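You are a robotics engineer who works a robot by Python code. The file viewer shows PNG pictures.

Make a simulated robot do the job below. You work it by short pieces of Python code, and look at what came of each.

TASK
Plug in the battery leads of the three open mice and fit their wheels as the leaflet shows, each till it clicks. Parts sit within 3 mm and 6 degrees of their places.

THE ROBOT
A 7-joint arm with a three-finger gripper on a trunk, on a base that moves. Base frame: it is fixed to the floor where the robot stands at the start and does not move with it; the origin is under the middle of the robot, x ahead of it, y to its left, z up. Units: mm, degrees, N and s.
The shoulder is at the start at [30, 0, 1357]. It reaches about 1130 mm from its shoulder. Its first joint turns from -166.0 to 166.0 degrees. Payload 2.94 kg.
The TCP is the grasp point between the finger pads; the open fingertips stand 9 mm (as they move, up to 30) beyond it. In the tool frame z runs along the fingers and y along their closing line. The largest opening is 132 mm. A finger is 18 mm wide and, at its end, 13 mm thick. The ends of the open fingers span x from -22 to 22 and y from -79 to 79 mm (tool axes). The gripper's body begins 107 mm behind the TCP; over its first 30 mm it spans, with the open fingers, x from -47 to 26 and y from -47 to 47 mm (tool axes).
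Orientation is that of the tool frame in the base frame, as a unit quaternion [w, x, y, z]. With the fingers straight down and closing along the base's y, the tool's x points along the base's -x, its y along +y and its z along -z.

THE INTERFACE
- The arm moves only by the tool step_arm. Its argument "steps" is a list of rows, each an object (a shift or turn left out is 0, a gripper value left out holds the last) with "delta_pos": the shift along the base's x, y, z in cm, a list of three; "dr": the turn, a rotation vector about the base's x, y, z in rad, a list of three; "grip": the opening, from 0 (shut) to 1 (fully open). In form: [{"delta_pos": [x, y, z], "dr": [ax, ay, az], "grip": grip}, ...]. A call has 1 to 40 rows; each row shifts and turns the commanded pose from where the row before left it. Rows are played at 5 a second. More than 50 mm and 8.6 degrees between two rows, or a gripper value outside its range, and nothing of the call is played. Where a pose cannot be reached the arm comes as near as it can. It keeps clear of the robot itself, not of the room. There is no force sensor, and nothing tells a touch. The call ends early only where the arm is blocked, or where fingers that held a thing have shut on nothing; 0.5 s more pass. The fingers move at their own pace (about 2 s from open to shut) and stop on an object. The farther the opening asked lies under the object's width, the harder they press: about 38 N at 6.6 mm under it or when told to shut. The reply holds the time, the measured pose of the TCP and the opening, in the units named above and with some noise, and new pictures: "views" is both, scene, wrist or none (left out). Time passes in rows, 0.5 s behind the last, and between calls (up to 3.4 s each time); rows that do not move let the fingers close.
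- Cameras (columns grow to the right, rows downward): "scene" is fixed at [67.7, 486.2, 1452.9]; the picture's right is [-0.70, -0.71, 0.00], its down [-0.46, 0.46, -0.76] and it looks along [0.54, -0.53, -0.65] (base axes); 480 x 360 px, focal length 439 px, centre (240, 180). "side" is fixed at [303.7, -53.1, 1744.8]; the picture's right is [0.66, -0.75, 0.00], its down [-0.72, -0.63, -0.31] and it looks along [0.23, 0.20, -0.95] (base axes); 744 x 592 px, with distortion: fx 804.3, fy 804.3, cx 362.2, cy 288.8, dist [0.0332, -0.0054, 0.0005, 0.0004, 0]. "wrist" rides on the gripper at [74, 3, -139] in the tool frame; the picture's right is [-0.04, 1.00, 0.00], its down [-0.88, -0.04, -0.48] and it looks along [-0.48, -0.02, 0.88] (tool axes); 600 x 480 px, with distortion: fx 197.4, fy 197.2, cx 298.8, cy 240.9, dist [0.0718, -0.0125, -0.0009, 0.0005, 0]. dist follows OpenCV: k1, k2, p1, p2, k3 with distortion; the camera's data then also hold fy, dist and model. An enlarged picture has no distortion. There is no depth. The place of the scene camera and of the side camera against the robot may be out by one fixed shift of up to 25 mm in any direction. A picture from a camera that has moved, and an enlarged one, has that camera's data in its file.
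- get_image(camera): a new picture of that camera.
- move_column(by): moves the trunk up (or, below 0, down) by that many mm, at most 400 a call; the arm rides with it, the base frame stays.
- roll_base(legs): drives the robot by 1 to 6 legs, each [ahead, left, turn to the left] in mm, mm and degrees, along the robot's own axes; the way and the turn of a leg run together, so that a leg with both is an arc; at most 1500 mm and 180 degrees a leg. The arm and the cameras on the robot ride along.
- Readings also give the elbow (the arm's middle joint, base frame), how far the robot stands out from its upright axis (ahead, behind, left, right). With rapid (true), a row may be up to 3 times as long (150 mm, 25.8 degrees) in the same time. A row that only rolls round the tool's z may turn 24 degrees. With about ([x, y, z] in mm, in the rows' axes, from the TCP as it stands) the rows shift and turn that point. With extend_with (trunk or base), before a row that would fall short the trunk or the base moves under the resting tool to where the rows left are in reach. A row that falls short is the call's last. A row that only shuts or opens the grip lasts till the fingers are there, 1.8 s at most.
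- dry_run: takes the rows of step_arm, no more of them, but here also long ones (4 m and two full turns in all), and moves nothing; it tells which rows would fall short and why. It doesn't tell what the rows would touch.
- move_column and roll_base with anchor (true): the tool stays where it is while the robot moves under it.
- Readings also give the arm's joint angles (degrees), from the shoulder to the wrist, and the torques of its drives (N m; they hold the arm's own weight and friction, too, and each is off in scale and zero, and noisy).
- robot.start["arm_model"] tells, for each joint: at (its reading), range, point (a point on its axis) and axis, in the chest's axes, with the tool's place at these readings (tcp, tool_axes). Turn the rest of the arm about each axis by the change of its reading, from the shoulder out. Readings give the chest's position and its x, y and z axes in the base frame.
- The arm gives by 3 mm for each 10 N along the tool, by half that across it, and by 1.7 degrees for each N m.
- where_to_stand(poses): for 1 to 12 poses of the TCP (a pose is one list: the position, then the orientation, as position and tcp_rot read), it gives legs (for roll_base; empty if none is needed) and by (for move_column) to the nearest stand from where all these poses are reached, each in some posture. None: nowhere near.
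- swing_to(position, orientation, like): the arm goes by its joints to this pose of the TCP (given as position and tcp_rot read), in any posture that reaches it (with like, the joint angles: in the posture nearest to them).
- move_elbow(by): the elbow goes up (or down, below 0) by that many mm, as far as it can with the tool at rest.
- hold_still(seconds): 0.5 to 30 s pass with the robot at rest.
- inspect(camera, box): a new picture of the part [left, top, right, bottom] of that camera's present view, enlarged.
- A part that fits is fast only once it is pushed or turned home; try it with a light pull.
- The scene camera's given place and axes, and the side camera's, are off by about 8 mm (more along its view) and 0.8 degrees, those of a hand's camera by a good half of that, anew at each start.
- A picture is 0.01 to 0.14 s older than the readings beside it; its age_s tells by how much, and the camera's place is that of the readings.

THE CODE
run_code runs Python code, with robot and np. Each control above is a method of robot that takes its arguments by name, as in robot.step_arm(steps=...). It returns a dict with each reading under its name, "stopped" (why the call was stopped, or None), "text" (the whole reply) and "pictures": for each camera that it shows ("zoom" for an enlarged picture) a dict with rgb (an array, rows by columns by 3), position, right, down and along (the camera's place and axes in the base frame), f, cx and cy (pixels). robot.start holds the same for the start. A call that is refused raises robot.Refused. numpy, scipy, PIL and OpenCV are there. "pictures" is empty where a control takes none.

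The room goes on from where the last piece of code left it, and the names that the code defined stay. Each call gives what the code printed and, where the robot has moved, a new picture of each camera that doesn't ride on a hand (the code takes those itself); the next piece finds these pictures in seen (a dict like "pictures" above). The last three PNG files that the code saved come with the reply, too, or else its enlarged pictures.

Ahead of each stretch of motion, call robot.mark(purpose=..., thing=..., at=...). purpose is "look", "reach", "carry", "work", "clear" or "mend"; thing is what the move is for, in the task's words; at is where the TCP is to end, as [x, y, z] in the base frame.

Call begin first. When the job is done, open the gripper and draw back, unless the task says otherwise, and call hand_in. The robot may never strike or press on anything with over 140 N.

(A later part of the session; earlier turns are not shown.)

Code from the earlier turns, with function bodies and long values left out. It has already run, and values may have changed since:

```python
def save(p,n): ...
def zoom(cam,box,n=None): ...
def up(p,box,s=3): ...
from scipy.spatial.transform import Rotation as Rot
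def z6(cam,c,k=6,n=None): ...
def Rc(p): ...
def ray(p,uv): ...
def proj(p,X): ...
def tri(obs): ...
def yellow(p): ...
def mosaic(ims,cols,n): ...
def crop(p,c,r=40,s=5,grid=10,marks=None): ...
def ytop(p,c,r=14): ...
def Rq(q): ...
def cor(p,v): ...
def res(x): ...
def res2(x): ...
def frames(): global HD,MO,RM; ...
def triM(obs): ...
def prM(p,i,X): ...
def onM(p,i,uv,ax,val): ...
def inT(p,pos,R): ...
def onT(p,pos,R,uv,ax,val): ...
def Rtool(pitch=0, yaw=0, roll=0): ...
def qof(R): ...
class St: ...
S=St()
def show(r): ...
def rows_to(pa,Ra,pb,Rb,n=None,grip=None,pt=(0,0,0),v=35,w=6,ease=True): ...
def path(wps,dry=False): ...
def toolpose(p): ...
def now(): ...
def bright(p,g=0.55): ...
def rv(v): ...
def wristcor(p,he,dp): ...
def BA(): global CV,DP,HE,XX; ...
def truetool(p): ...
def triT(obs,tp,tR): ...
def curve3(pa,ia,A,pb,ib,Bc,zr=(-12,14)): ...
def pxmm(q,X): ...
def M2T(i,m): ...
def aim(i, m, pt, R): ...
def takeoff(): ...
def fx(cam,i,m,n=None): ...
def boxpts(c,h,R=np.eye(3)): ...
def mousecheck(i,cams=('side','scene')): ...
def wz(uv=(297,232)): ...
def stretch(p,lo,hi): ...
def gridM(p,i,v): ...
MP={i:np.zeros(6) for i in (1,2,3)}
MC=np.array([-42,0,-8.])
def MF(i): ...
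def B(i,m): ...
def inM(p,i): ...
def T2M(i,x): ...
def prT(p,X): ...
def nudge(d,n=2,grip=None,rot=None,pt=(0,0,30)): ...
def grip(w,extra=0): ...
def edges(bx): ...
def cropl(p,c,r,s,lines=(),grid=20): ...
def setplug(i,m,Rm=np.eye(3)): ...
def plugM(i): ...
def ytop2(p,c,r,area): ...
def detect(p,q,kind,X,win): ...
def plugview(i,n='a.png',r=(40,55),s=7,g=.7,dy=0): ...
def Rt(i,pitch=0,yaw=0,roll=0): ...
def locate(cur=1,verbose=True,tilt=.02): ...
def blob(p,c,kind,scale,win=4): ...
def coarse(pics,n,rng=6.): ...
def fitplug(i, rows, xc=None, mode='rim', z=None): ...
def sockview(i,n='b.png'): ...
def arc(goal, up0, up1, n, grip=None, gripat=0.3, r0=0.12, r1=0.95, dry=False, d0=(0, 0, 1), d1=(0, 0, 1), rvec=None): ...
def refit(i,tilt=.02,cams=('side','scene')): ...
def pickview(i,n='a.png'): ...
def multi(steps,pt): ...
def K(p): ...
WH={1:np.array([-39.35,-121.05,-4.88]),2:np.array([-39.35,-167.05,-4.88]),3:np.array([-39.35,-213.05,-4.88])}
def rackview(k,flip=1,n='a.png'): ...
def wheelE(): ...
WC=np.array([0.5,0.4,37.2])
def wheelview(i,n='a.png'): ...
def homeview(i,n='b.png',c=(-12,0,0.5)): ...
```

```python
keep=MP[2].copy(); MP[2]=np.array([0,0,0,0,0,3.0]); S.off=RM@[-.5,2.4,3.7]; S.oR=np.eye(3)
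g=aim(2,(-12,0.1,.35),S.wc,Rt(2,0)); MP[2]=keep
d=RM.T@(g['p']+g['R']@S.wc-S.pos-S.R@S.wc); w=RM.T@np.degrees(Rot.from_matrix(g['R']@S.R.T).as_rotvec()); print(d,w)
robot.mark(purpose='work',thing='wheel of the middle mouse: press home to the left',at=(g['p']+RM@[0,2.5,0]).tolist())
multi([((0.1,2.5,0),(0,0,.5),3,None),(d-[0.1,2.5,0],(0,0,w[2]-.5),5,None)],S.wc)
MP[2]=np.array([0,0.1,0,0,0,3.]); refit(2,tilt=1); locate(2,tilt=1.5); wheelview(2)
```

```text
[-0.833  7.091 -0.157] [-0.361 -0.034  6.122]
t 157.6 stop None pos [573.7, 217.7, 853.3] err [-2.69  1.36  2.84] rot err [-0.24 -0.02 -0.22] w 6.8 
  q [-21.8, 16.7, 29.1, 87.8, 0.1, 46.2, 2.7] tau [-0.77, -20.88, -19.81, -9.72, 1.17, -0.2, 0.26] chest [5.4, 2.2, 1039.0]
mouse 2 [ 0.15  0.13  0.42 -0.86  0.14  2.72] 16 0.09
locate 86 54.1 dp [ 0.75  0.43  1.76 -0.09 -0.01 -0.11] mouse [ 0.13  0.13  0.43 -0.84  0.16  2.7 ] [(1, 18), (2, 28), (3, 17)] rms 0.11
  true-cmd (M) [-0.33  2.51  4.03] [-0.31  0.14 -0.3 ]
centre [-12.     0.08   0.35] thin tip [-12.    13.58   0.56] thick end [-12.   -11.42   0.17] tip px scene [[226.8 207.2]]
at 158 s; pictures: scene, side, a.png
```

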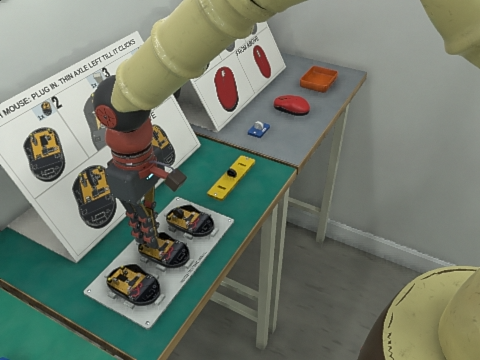

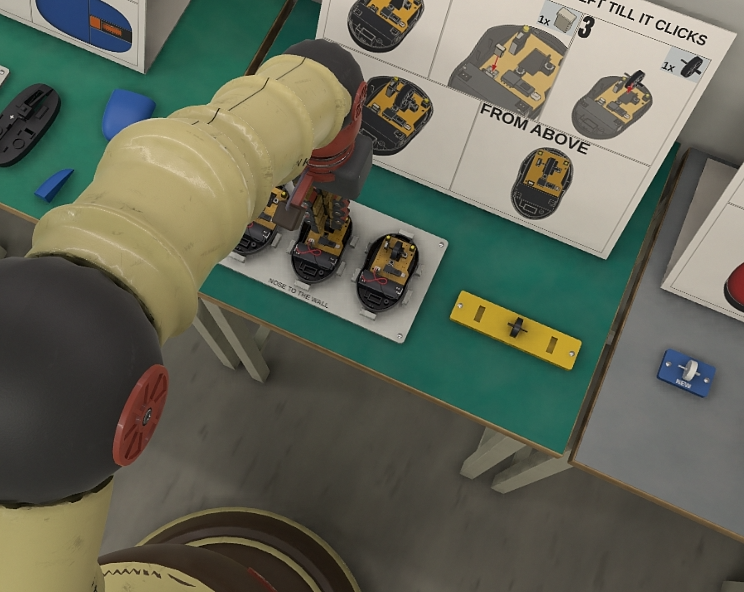

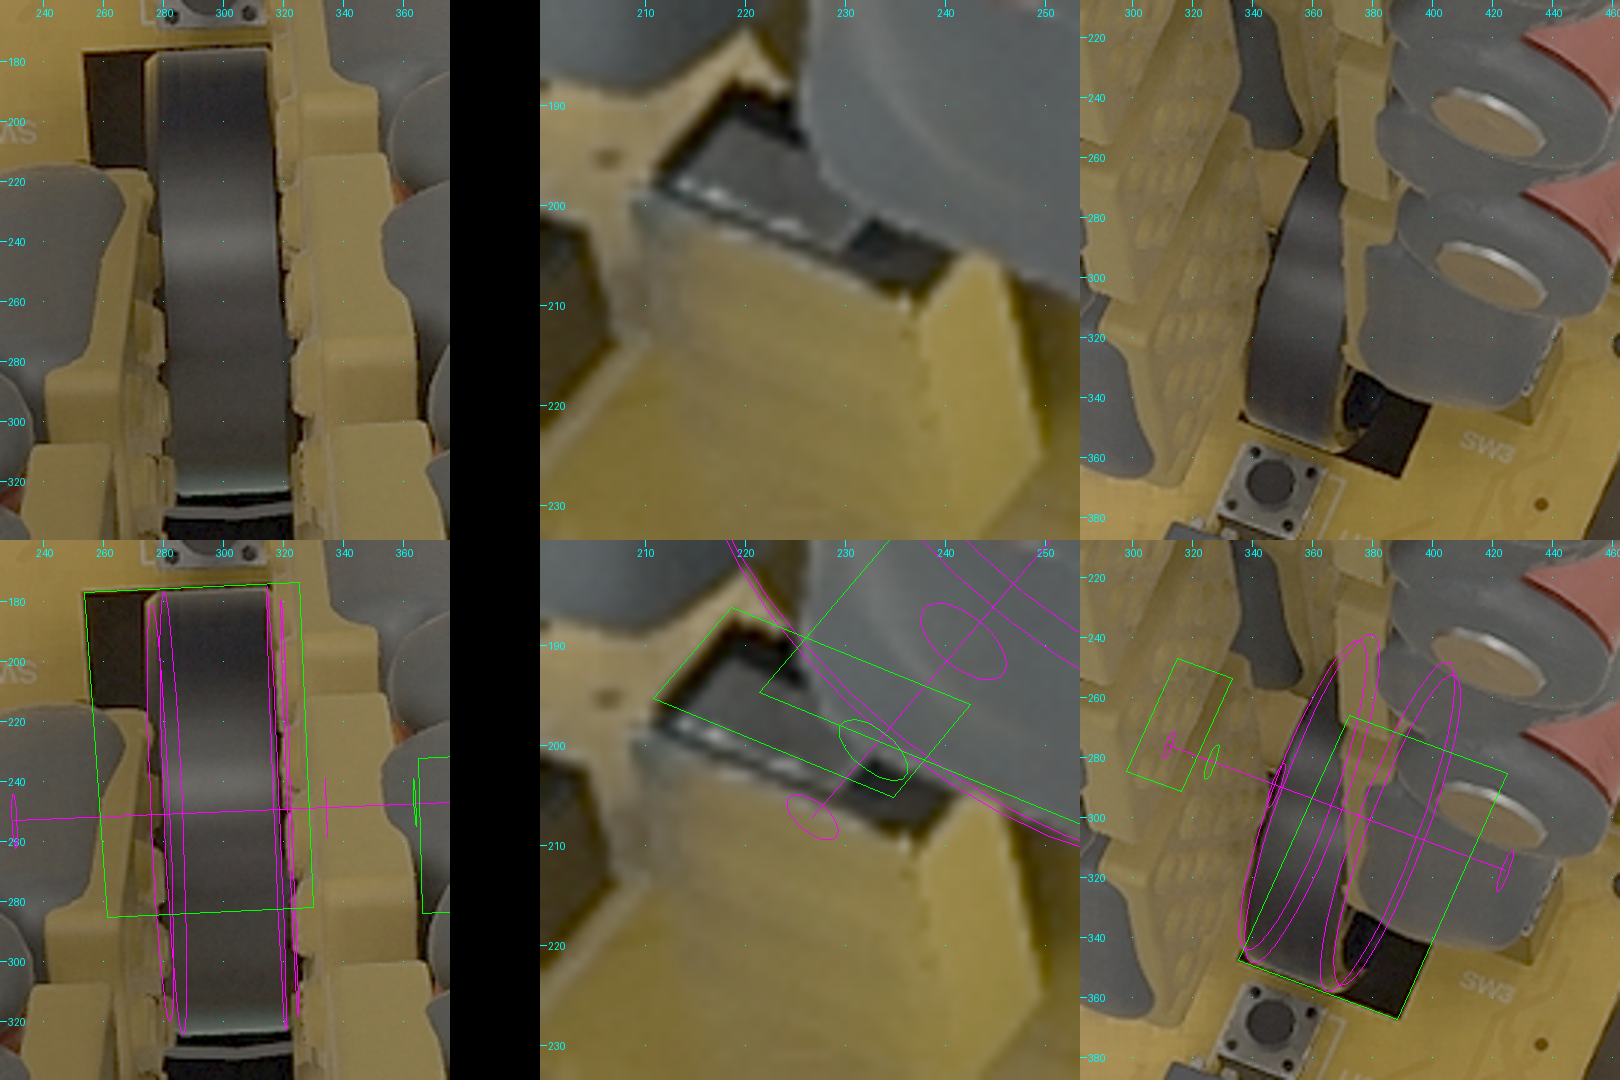

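```python
multi([((-0.1,2.8,-.4),(0,0,.3),3,None)],S.wc)
refit(2,tilt=1); locate(2,tilt=1.5); wheelview(2)
```

```text
t 158.3 stop None pos [575.7, 218.7, 853.5] err [ 0.18 -0.3   3.44] rot err [-0.8  -0.12  0.06] w 6.8 
  q [-22.1, 16.9, 29.0, 87.7, -0.6, 46.4, 2.9] tau [-3.13, -21.78, -19.81, -9.67, 2.15, -0.62, 0.18] chest [5.7, 1.5, 1038.5]
mouse 2 [ 0.48 -0.02  0.78 -1.51  0.31  3.48] 18 0.1
locate 87 54.3 dp [ 0.49 -0.51  0.53 -0.01  0.07 -0.  ] mouse [ 0.45 -0.02  0.78 -1.45  0.29  3.47] [(1, 18), (2, 27), (3, 17)] rms 0.11
  true-cmd (M) [0.09 0.12 4.69] [-0.67  0.2  -0.03]
centre [-12.     0.11   0.34] thin tip [-11.96  13.61   0.61] thick end [-12.04 -11.39   0.11] tip px scene [[225.5 207.4]]
at 158 s; pictures: scene, side, a.png
```

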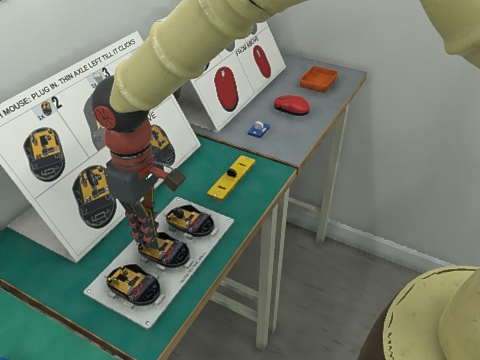

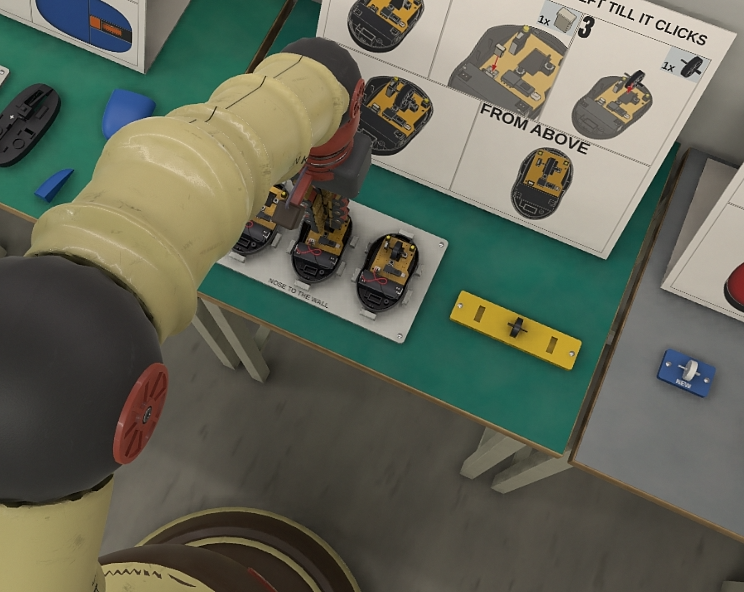

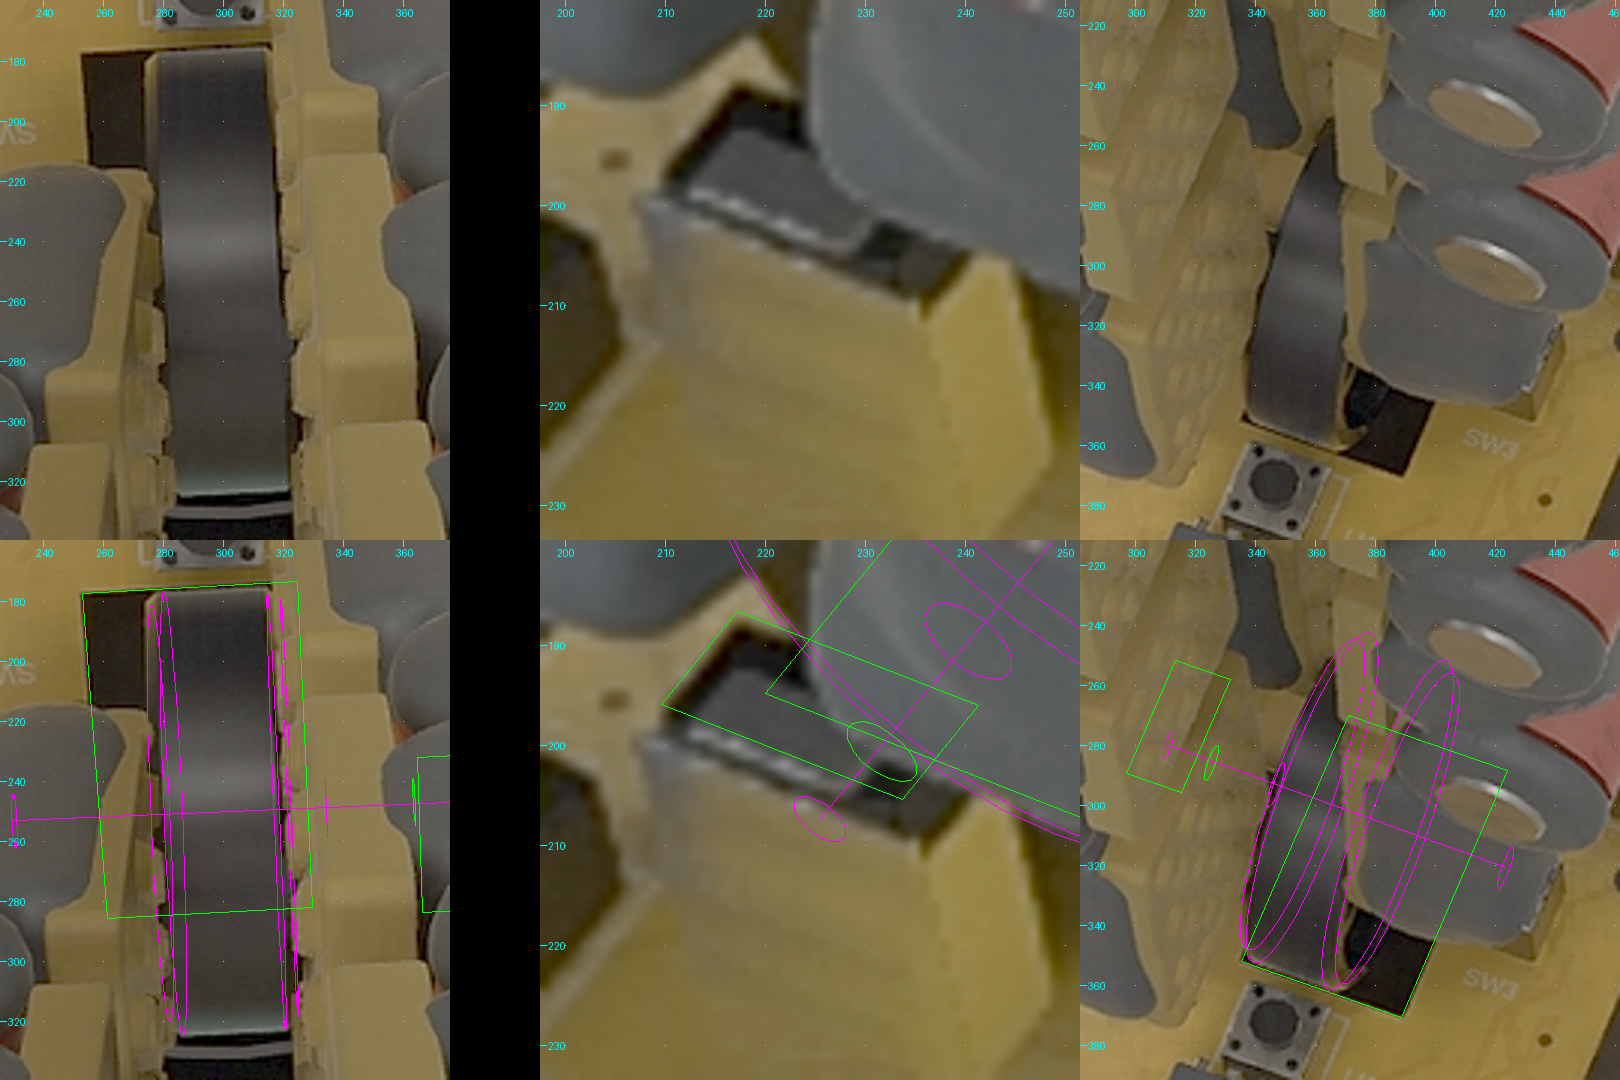

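```python
keep=MP[2].copy(); MP[2]=np.array([0.1,0.35,0,0,0,0.]); S.off=RM@[-.3,3.2,3.5]; S.oR=np.eye(3)
g=aim(2,(-12,0.1,.35),S.wc,Rt(2,0)); MP[2]=keep
d=RM.T@(g['p']+g['R']@S.wc-S.pos-S.R@S.wc); w=RM.T@np.degrees(Rot.from_matrix(g['R']@S.R.T).as_rotvec()); print(d,w,MC)
robot.mark(purpose='work',thing='wheel of the middle mouse: light pull',at=(g['p']+RM@[0,-1.4,0]).tolist())
multi([((0,-1.5,0.1),(0,0,-.4),2,None),(d-[0,-1.5,0.1],(0,0,w[2]+.4),4,None)],S.wc)
MP[2]=np.array([0.1,0.35,0,0,0,0.2]); refit(2,tilt=1); locate(2,tilt=1.5); wheelview(2)
```

```text
[ 0.046 -4.82   0.6  ] [-0.36  -0.044 -3.3  ] [-42.   0.  -8.]
t 160.2 stop None pos [574.8, 216.8, 853.4] err [-2.09  2.44  2.74] rot err [ 0.02 -0.2  -0.24] w 6.8 
  q [-21.5, 16.4, 29.2, 88.2, 0.3, 45.8, 5.3] tau [1.24, -23.29, -21.16, -10.58, 0.33, -0.55, 0.14] chest [4.9, 2.6, 1038.2]
mouse 2 [-0.29 -0.25  0.51 -1.05 -0.15 -0.18] 18 0.12
locate 88 54.3 dp [ 1.5   0.59  0.42 -0.07 -0.04  0.06] mouse [-0.3  -0.24  0.52 -1.   -0.11 -0.22] [(1, 19), (2, 28), (3, 17)] rms 0.1
  true-cmd (M) [-0.75  2.62  4.11] [-0.1  -0.13 -0.3 ]
centre [-12.02   0.07   0.38] thin tip [-12.    13.57   0.68] thick end [-12.03 -11.43   0.13] tip px scene [[223.7 208.2]]
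at 160 s; pictures: scene, side, a.png
```

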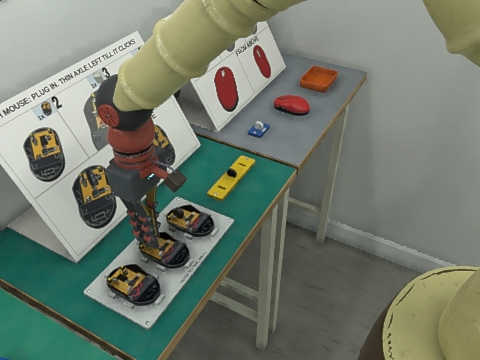

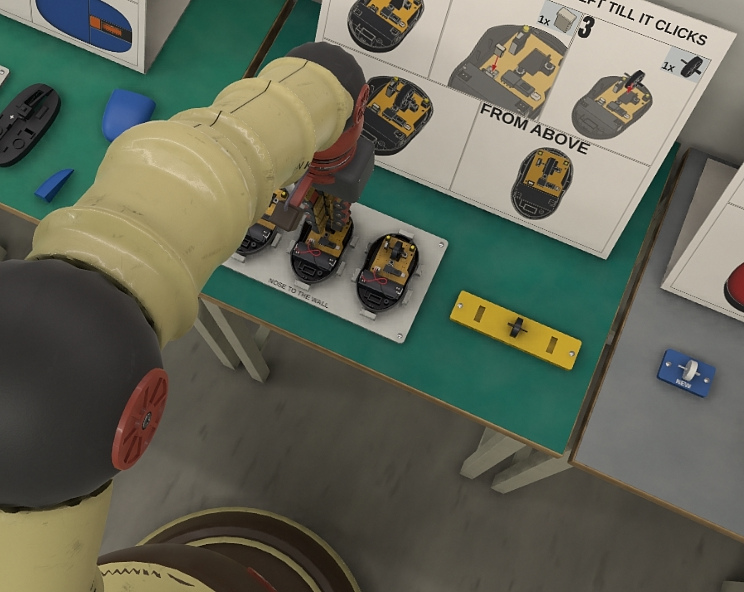

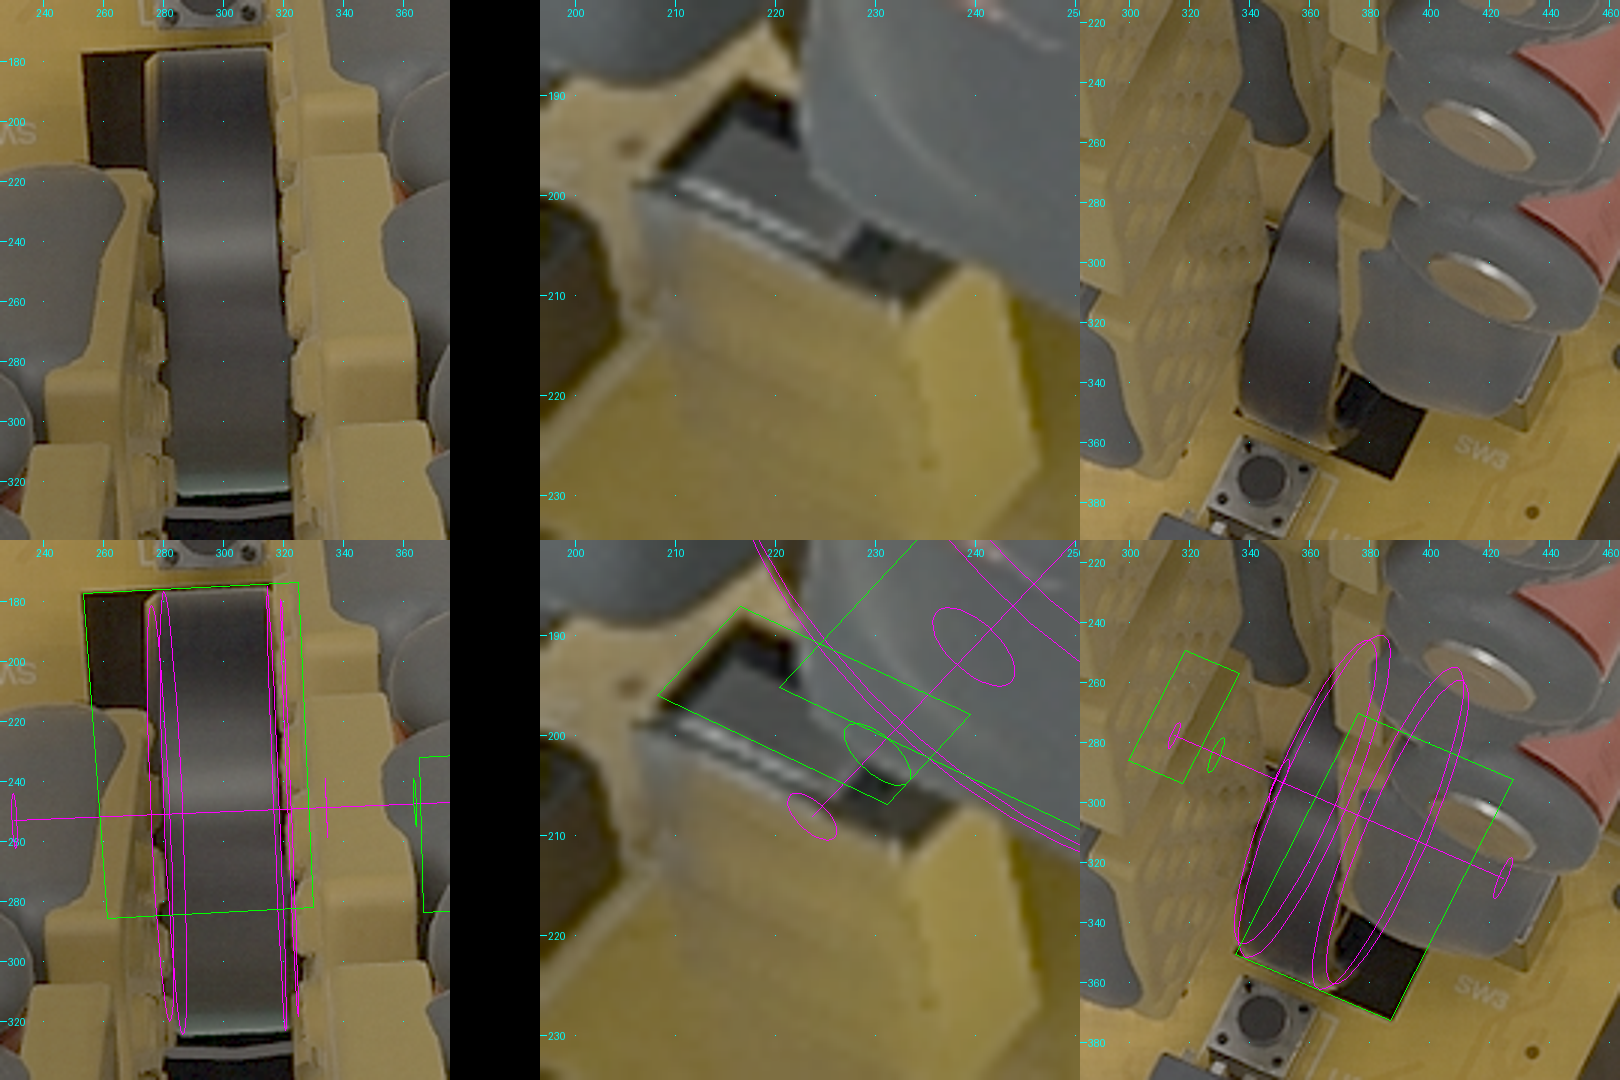

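```python
robot.mark(purpose='clear',thing='wheel of the middle mouse',at=(S.pos+RM@[0,0,-.4]).tolist())
path([dict(p=S.pos+RM@[0,0,-.4],n=1,grip=17),dict(n=3,grip=17)])
MP[2][2:5]=0; refit(2,tilt=1); locate(2,tilt=1.); wheelview(2)
S.off=RM@[-1.0,3.0,3.1]; S.oR=np.eye(3)
g=aim(0,WH[2]+[0,0,11],WC,Rt(0,0,180))
w=Rot.from_matrix(g['R']@S.R.T).as_rotvec(); 
if w[2]>0: w=w*(1-2*np.pi/np.linalg.norm(w))
print(np.degrees(w))
arc(g,75,50,40,grip=20,r0=.08,r1=.97,rvec=w,dry=True)
```

```text
t 161.6 stop None pos [574.2, 215.4, 853.7] err [-2.69  1.04  3.44] rot err [-0.09 -0.21 -0.24] w 16.7 
  q [-21.5, 16.4, 29.2, 88.2, 0.3, 45.8, 5.3] tau [1.35, -22.77, -20.78, -10.31, 0.4, -0.36, 0.14] chest [4.9, 2.5, 1038.2]
mouse 2 [-0.73 -0.49  0.04 -0.08  0.06  0.02] 15 0.09
locate 89 52.3 dp [ 1.59  0.57  0.39 -0.09  0.04  0.06] mouse [-0.76 -0.49  0.05 -0.06  0.1   0.02] [(1, 18), (2, 26), (3, 16)] rms 0.09
  true-cmd (M) [-1.32  2.15  4.69] [-0.15  0.01 -0.29]
centre [-12.17  -0.15   1.14] thin tip [-12.1   13.35   1.21] thick end [-12.24 -11.65   1.09] tip px scene [[226.1 201.5]]
[  -0.209    0.529 -179.999]
[[-0.0, -0.0, 3.5, 0.0], [-0.0, -0.1, 7.3, 0.0], [-0.0, -0.2, 11.3, 0.0], [-0.1, -0.6, 15.5, 0.0], [-0.1, -1.3, 19.9, 0.0], [-0.3, -2.5, 24.2, 0.0], [-0.5, -4.4, 28.5, 0.0], [-0.7, -7.1, 32.7, 0.0], [-1.1, -10.7, 36.7, 0.1], [-1.6, -15.4, 40.5, 0.1], [-2.2, -21.4, 43.9, 0.1], [-3.0, -28.7, 47.0, 0.2], [-3.9, -37.3, 49.7, 0.2], [-4.9, -47.2, 52.0, 0.2], [-6.1, -58.4, 53.8, 0.3], [-7.4, -70.7, 55.2, 0.3], [-8.7, -84.1, 56.1, 0.3], [-10.2, -98.2, 56.6, 0.4], [-11.7, -112.8, 56.7, 0.4], [-13.3, -127.8, 56.3, 0.5], [-14.8, -142.7, 55.5, 0.5], [-16.4, -157.3, 54.3, 0.5], [-17.8, -171.4, 52.9, 0.6], [-19.2, -184.8, 51.1, 0.6], [-20.5, -197.1, 49.0, 0.7], [-21.7, -208.3, 46.7, 0.7],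 [-22.7, -218.3, 44.2, 0.7], [-23.6, -226.9, 41.5, 0.8], [-24.4, -234.1, 38.7, 0.8], [-25.0, -240.1, 35.8, 0.8], [-25.5, -244.8, 32.7, 0.9], [-25.8, -248.5, 29.7, 0.9], [-26.1, -251.1, 26.6, 0.9], [-26.3, -253.0, 23.5, 1.0], [-26.4, -254.2, 20.5, 1.0], [-26.5, -254.9, 17.5, 1.0], [-26.6, -255.3, 14.6, 1.0], [-26.6, -255.5, 11.9, 1.0], [-26.6, -255.5, 9.4, 1.0], [-26.6, -255.5, 7.1, 1.0]] every row is in reach
at 162 s; pictures: scene, side, a.png
```

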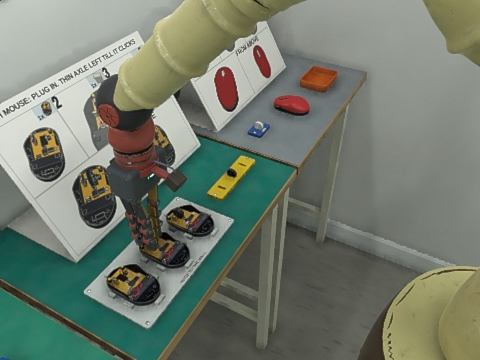

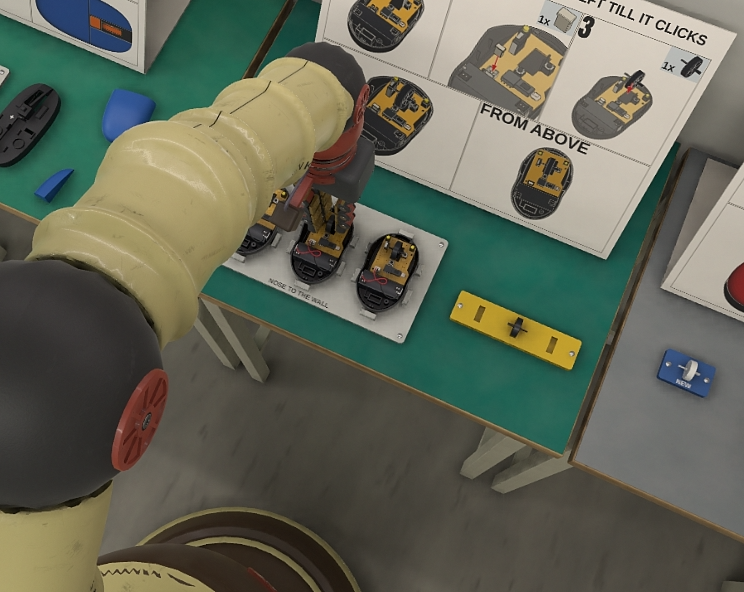

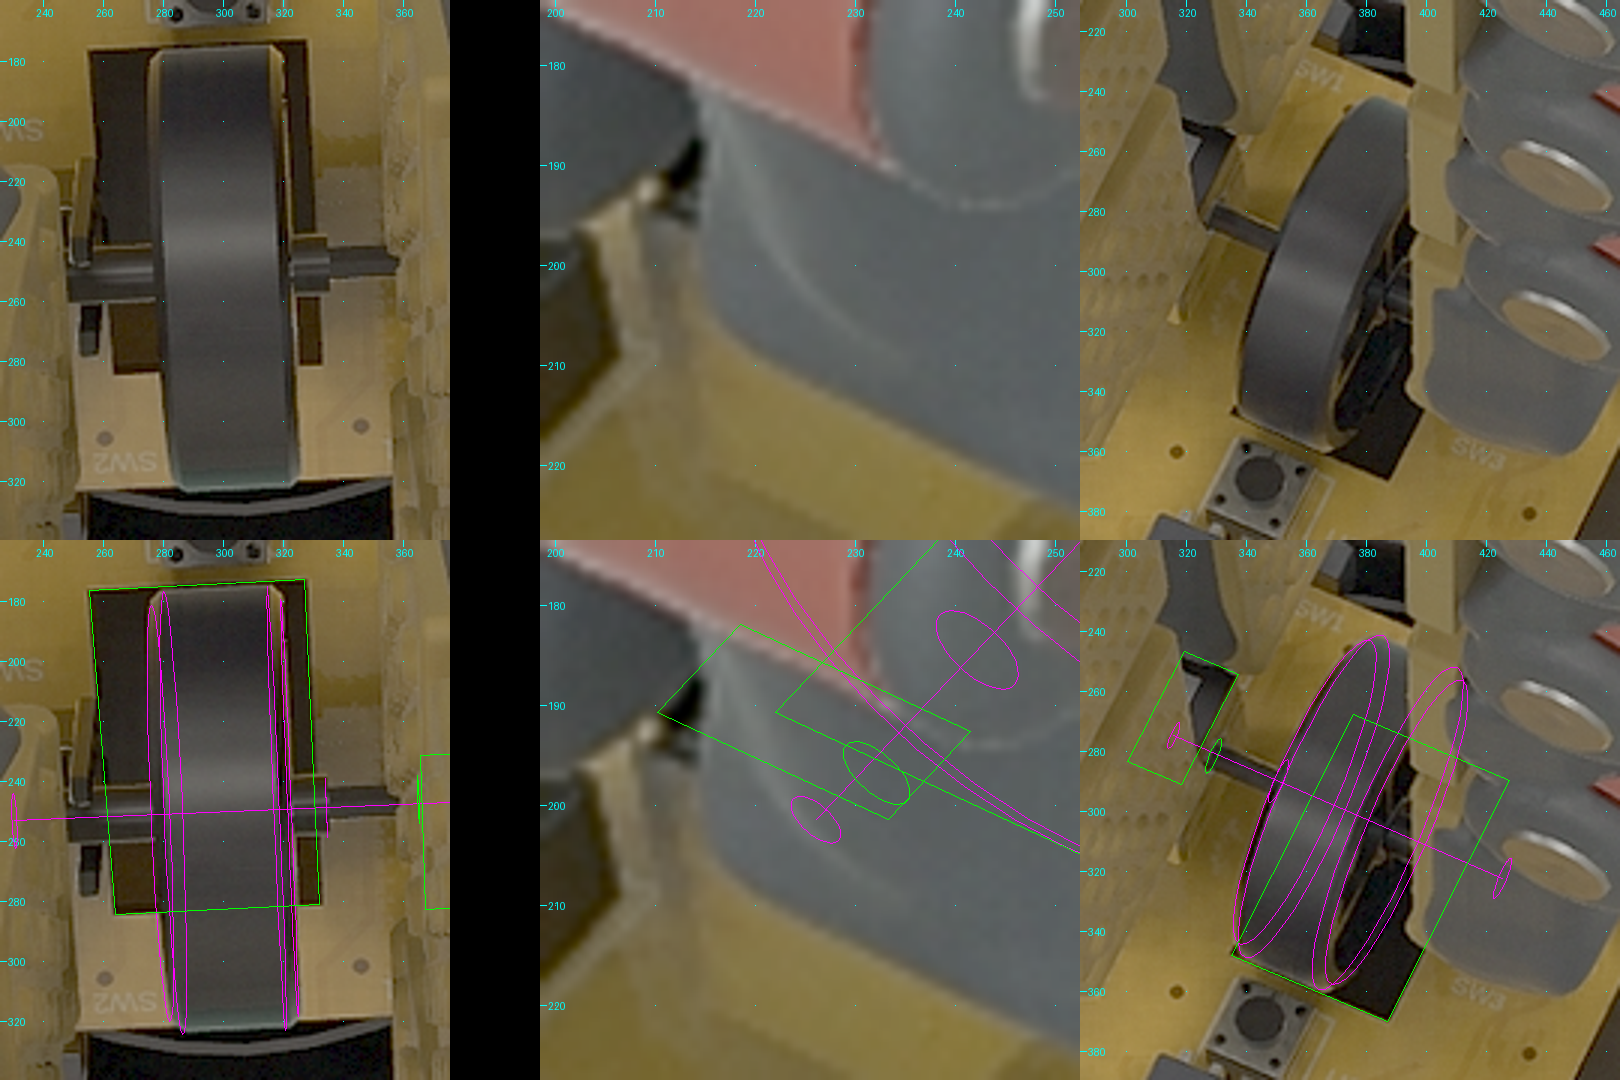

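```python
robot.mark(purpose='reach',thing='wheel for the left mouse (reversed in the rack)',at=aim(0,WH[2],WC,Rt(0,0,180))['p'].tolist())
arc(g,50,32,36,grip=17,r0=.08,r1=.975,rvec=w)
locate(3); print('WC in rack frame - WH', (T2M(0,WC)-WH[2]).round(2))
rackview(2,-1)
MP[2][2:5]=0; refit(2); homeview(2,'b.png',(-12,0.05,.4)); save(S.wf,'c.png')
```

```text
t 169.1 stop None pos [619.5, -35.3, 861.5] err [-1.98  2.41  4.17] rot err [0.19 0.26 0.1 ] w 16.7 
  q [3.7, 16.8, 28.6, 86.9, 0.3, 47.5, 159.7] tau [1.33, -23.05, -21.15, -10.57, 0.27, -0.52, 0.15] chest [5.0, 0.0, 1038.3]
locate 90 22.6 dp [ 0.74  0.33  0.59  0.14 -0.12 -0.01] mouse [ 0.33  0.59  0.   -0.01  0.01  0.61] [(1, 0), (2, 9), (3, 36)] rms 0.17
  true-cmd (M) [-0.8   2.82  4.98] [ 0.2  -0.03  0.06]
WC in rack frame - WH [ 0.2  -0.16 12.88]
mouse 2 [-0.73 -0.49  0.   -0.    0.01  0.05] 24 0.14
at 169 s; pictures: scene, side, a.png, b.png, c.png
```

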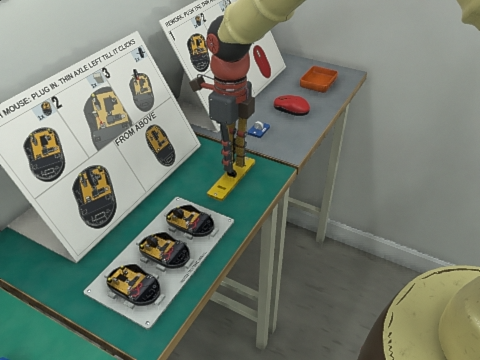

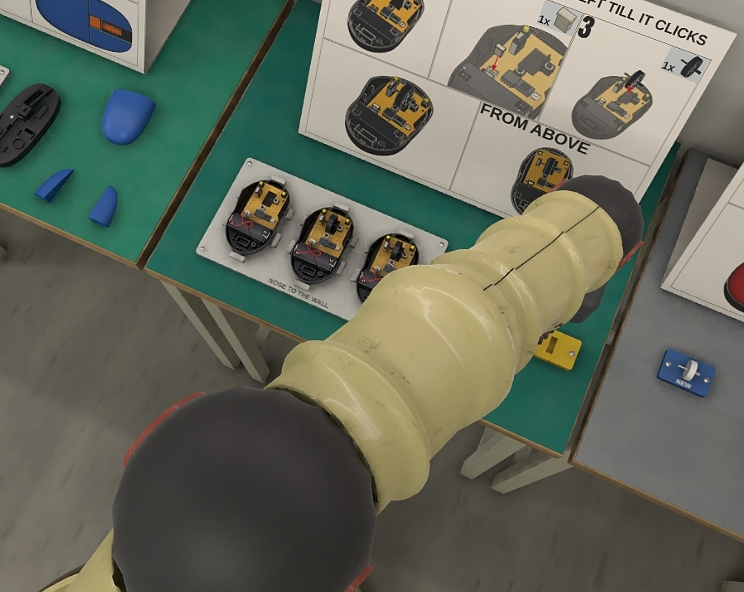

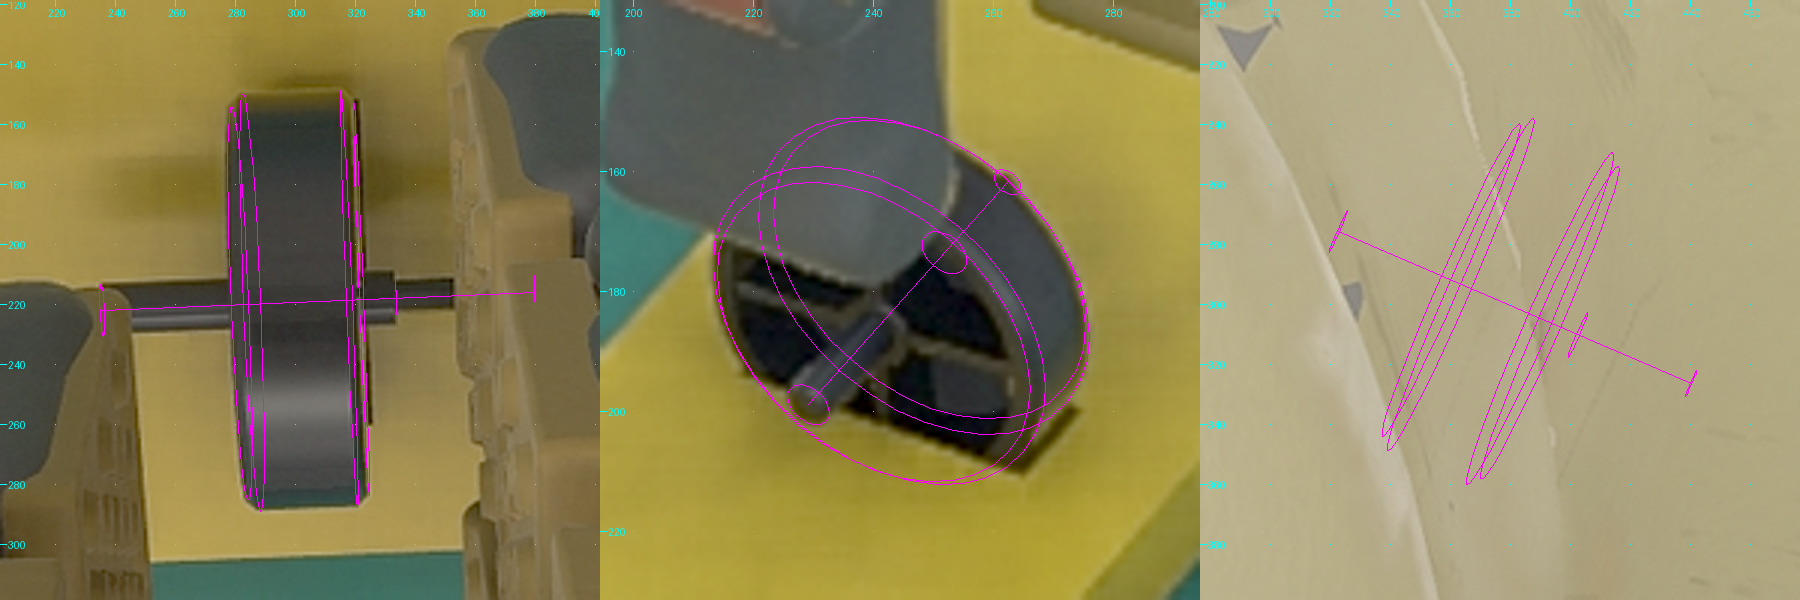

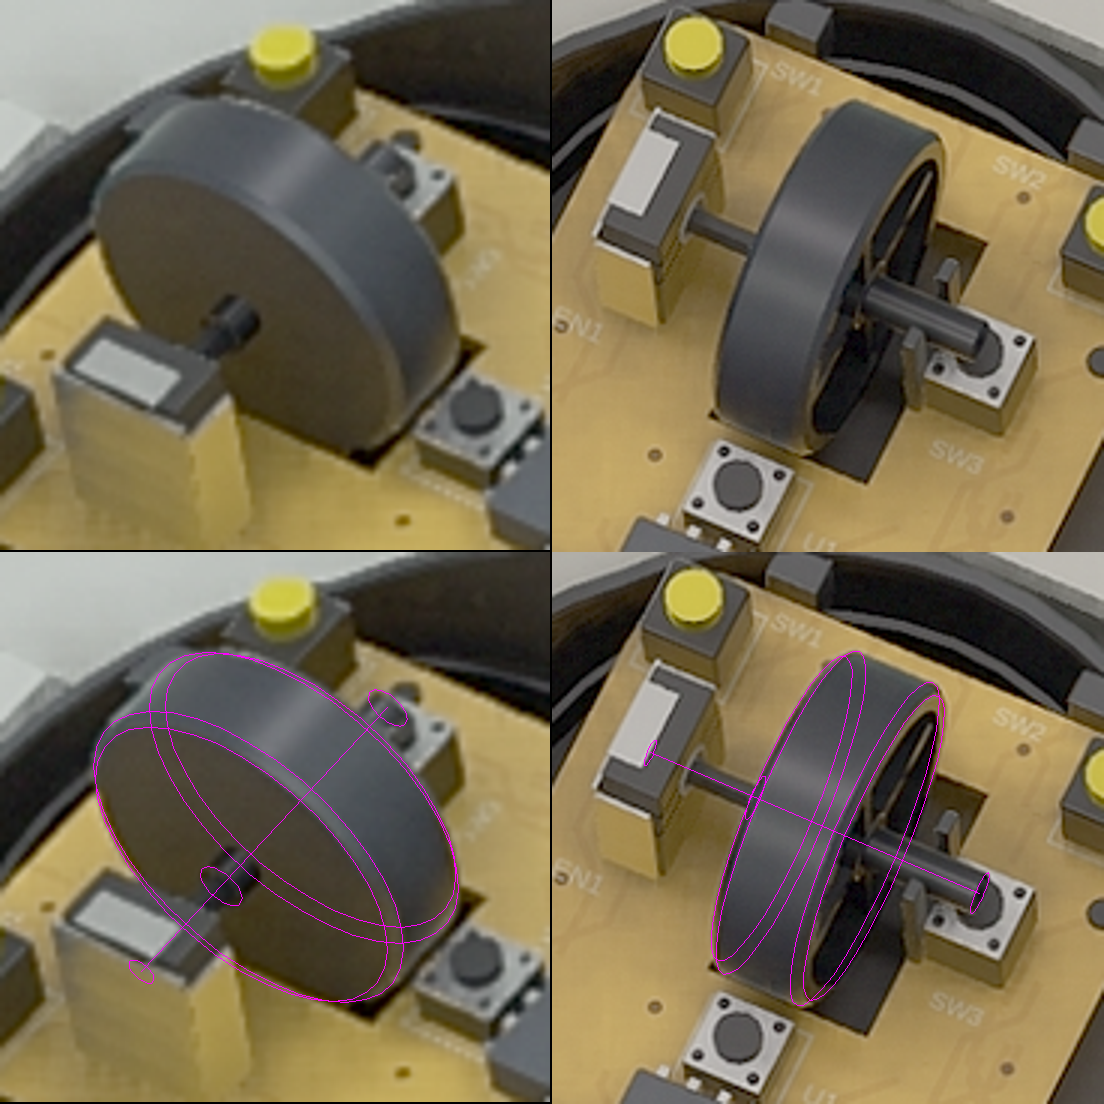

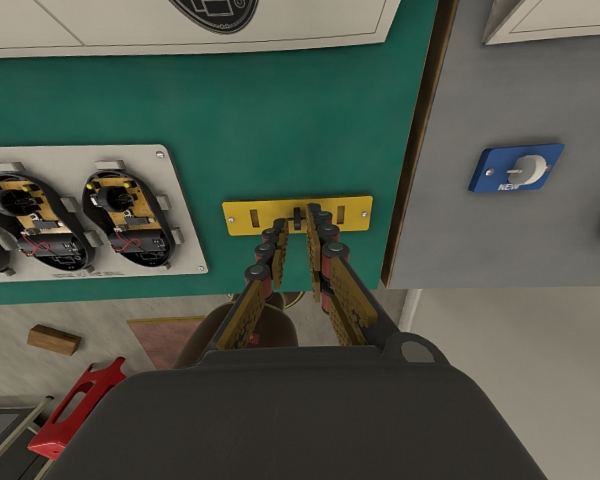

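```python
takeoff(); WC2=np.array([0.3,0.2,37.6]); g=aim(0,WH[2],WC2,Rt(0,0,180))
path([g|dict(n=5)])
locate(3); print('wheel in tool',M2T(0,WH[2]).round(2))
rackview(2,-1)
```

```text
t 170.3 stop None pos [620.0, -36.4, 848.3] err [-1.47  1.2   3.45] rot err [ 0.3   0.15 -0.18] w 16.7 
  q [3.8, 17.6, 29.2, 86.9, 0.2, 46.3, 160.2] tau [1.48, -23.54, -20.44, -10.12, 0.33, -0.53, 0.11] chest [5.1, 0.0, 1038.3]
locate 91 17.5 dp [-0.32  0.46  0.18  0.17 -0.07 -0.14] mouse [ 0.33  0.59  0.   -0.    0.    0.61] [(1, 0), (2, 2), (3, 36)] rms 0.15
  true-cmd (M) [-0.64  2.13  4.61] [ 0.35 -0.06 -0.39]
wheel in tool [ 0.13 -0.44 37.23]
at 170 s; pictures: scene, side, a.png
```

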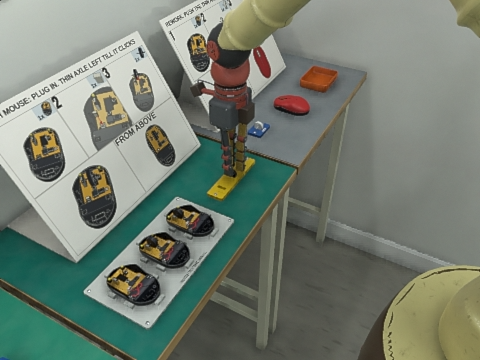

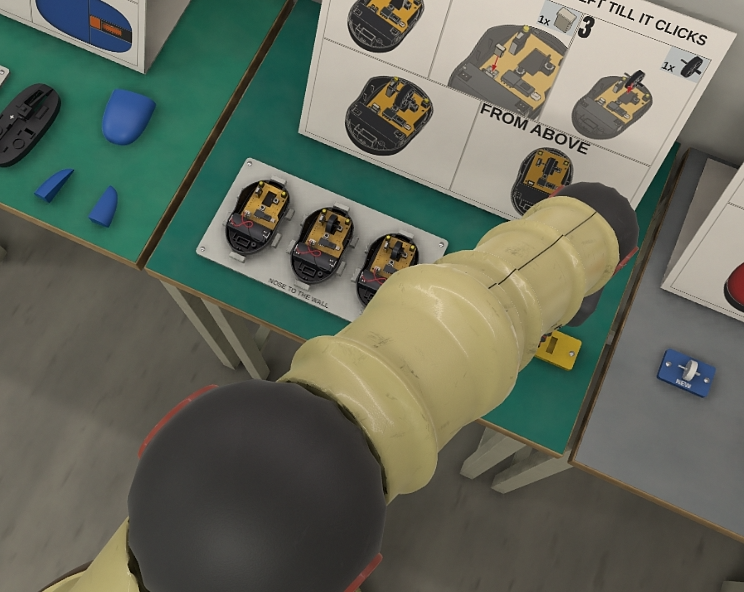

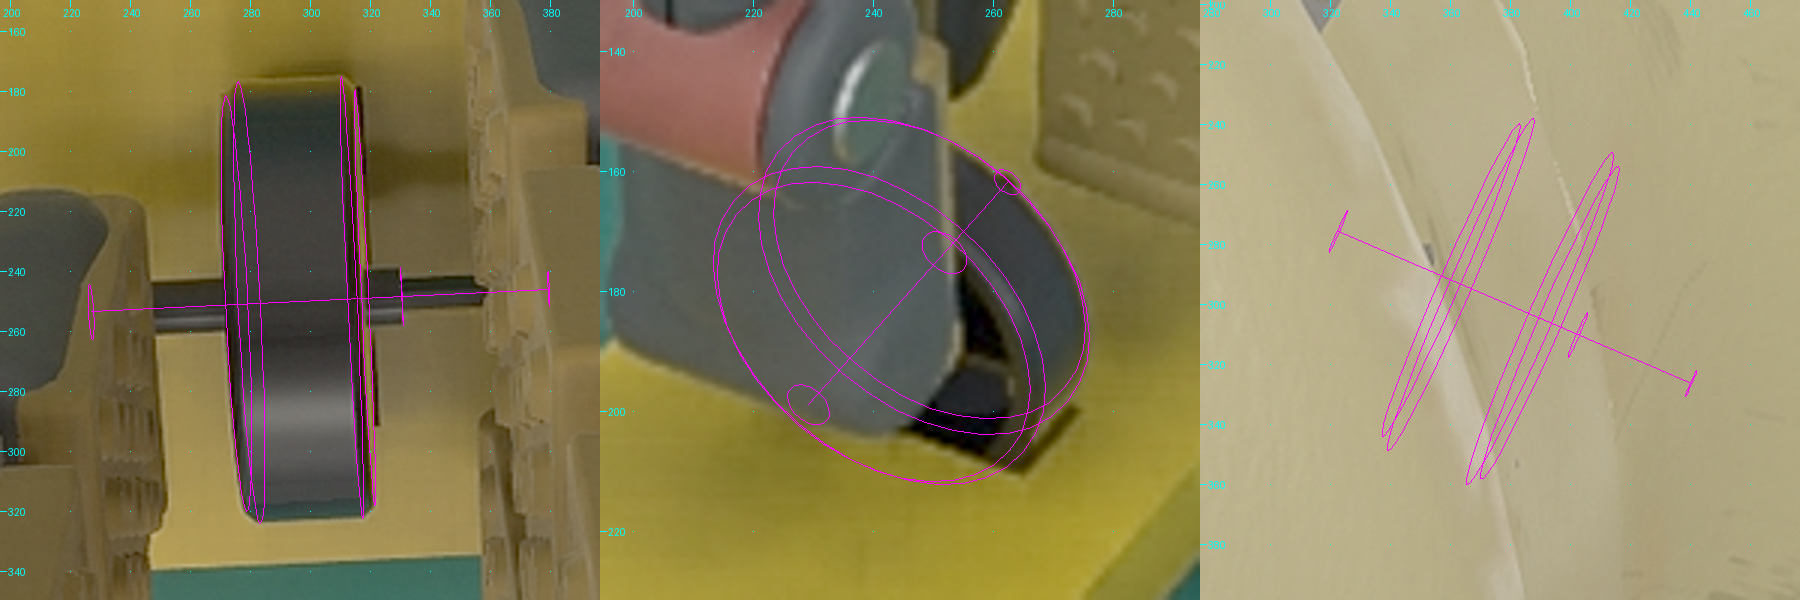

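```python
multi([((0,.55,0.1),(0,0,.3),1,1.5),((0,0,0),(0,0,0),3,1.5)],WC2)
locate(3); print('wheel in tool',M2T(0,WH[2]).round(2))
rackview(2,-1); refit(1)
S.wc=M2T(0,WH[2]); S.wc[1]=0.18
S.off=RM@[-0.6,2.4,3.9]; S.oR=np.eye(3)
g=aim(1,(-12,-2.3,15.5),S.wc,Rt(1,0))
w=Rot.from_matrix(g['R']@S.R.T).as_rotvec()
if w[2]<0: w=w*(1-2*np.pi/np.linalg.norm(w))
print(np.degrees(w))
arc(g,60,30,37,r0=.11,r1=.98,rvec=w,dry=True)
```

```text
t 171.2 stop None pos [618.1, -37.4, 847.5] err [-3.22 -0.33  2.55] rot err [-0.14 -0.02 -0.03] w 7.4 
  q [3.5, 17.4, 29.4, 87.1, -0.3, 45.8, 160.3] tau [1.97, -23.15, -21.11, -10.51, 0.32, -0.46, 0.14] chest [5.0, 0.0, 1038.3]
locate 92 17.8 dp [ 0.05  1.36  0.95  0.09 -0.16 -0.02] mouse [ 0.34  0.58 -0.   -0.01  0.    0.64] [(1, 0), (2, 3), (3, 34)] rms 0.2
  true-cmd (M) [-0.91  2.15  3.96] [-0.1  -0.27 -0.17]
wheel in tool [ 0.38  0.08 36.68]
mouse 1 [-0.14  0.46  0.   -0.    0.   -1.81] 22 0.09
[ -0.032   0.313 177.95 ]
[[0.0, 0.0, 3.0, 0.0], [0.0, 0.1, 6.3, 0.0], [0.0, 0.4, 9.9, 0.0], [0.1, 1.1, 13.6, 0.0], [0.2, 2.3, 17.4, 0.0], [0.4, 4.5, 21.1, 0.0], [0.6, 7.7, 24.9, 0.0], [1.0, 12.4, 28.5, 0.0], [1.5, 18.7, 31.9, 0.1], [2.1, 26.8, 35.1, 0.1], [2.9, 37.0, 37.9, 0.1], [3.9, 49.3, 40.5, 0.2], [5.0, 63.6, 42.7, 0.2], [6.3, 79.9, 44.6, 0.2], [7.7, 97.9, 46.0, 0.3], [9.3, 117.4, 47.1, 0.3], [10.9, 138.0, 47.8, 0.4], [12.6, 159.3, 48.1, 0.4], [14.3, 180.8, 48.1, 0.4], [16.0, 202.1, 47.8, 0.5], [17.6, 222.7, 47.2, 0.5], [19.1, 242.2, 46.3, 0.6], [20.6, 260.3, 45.2, 0.6], [21.8, 276.6, 43.9, 0.7], [23.0, 290.9, 42.4, 0.7], [23.9, 303.1, 40.7, 0.8], [24.7, 313.3, 38.9, 0.8], [25.4, 321.5, 37.1, 0.8], [25.9, 327.8, 35.1, 0.9], [26.3, 332.4, 33.2, 0.9], [26.5, 335.7, 31.2, 0.9], [26.7, 337.8, 29.2, 1.0], [26.8, 339.1, 27.3, 1.0], [26.8, 339.8, 25.4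, 1.0], [26.9, 340.0, 23.6, 1.0], [26.9, 340.1, 21.9, 1.0], [26.9, 340.1, 20.4, 1.0]] every row is in reach
at 171 s; pictures: scene, side, a.png
```

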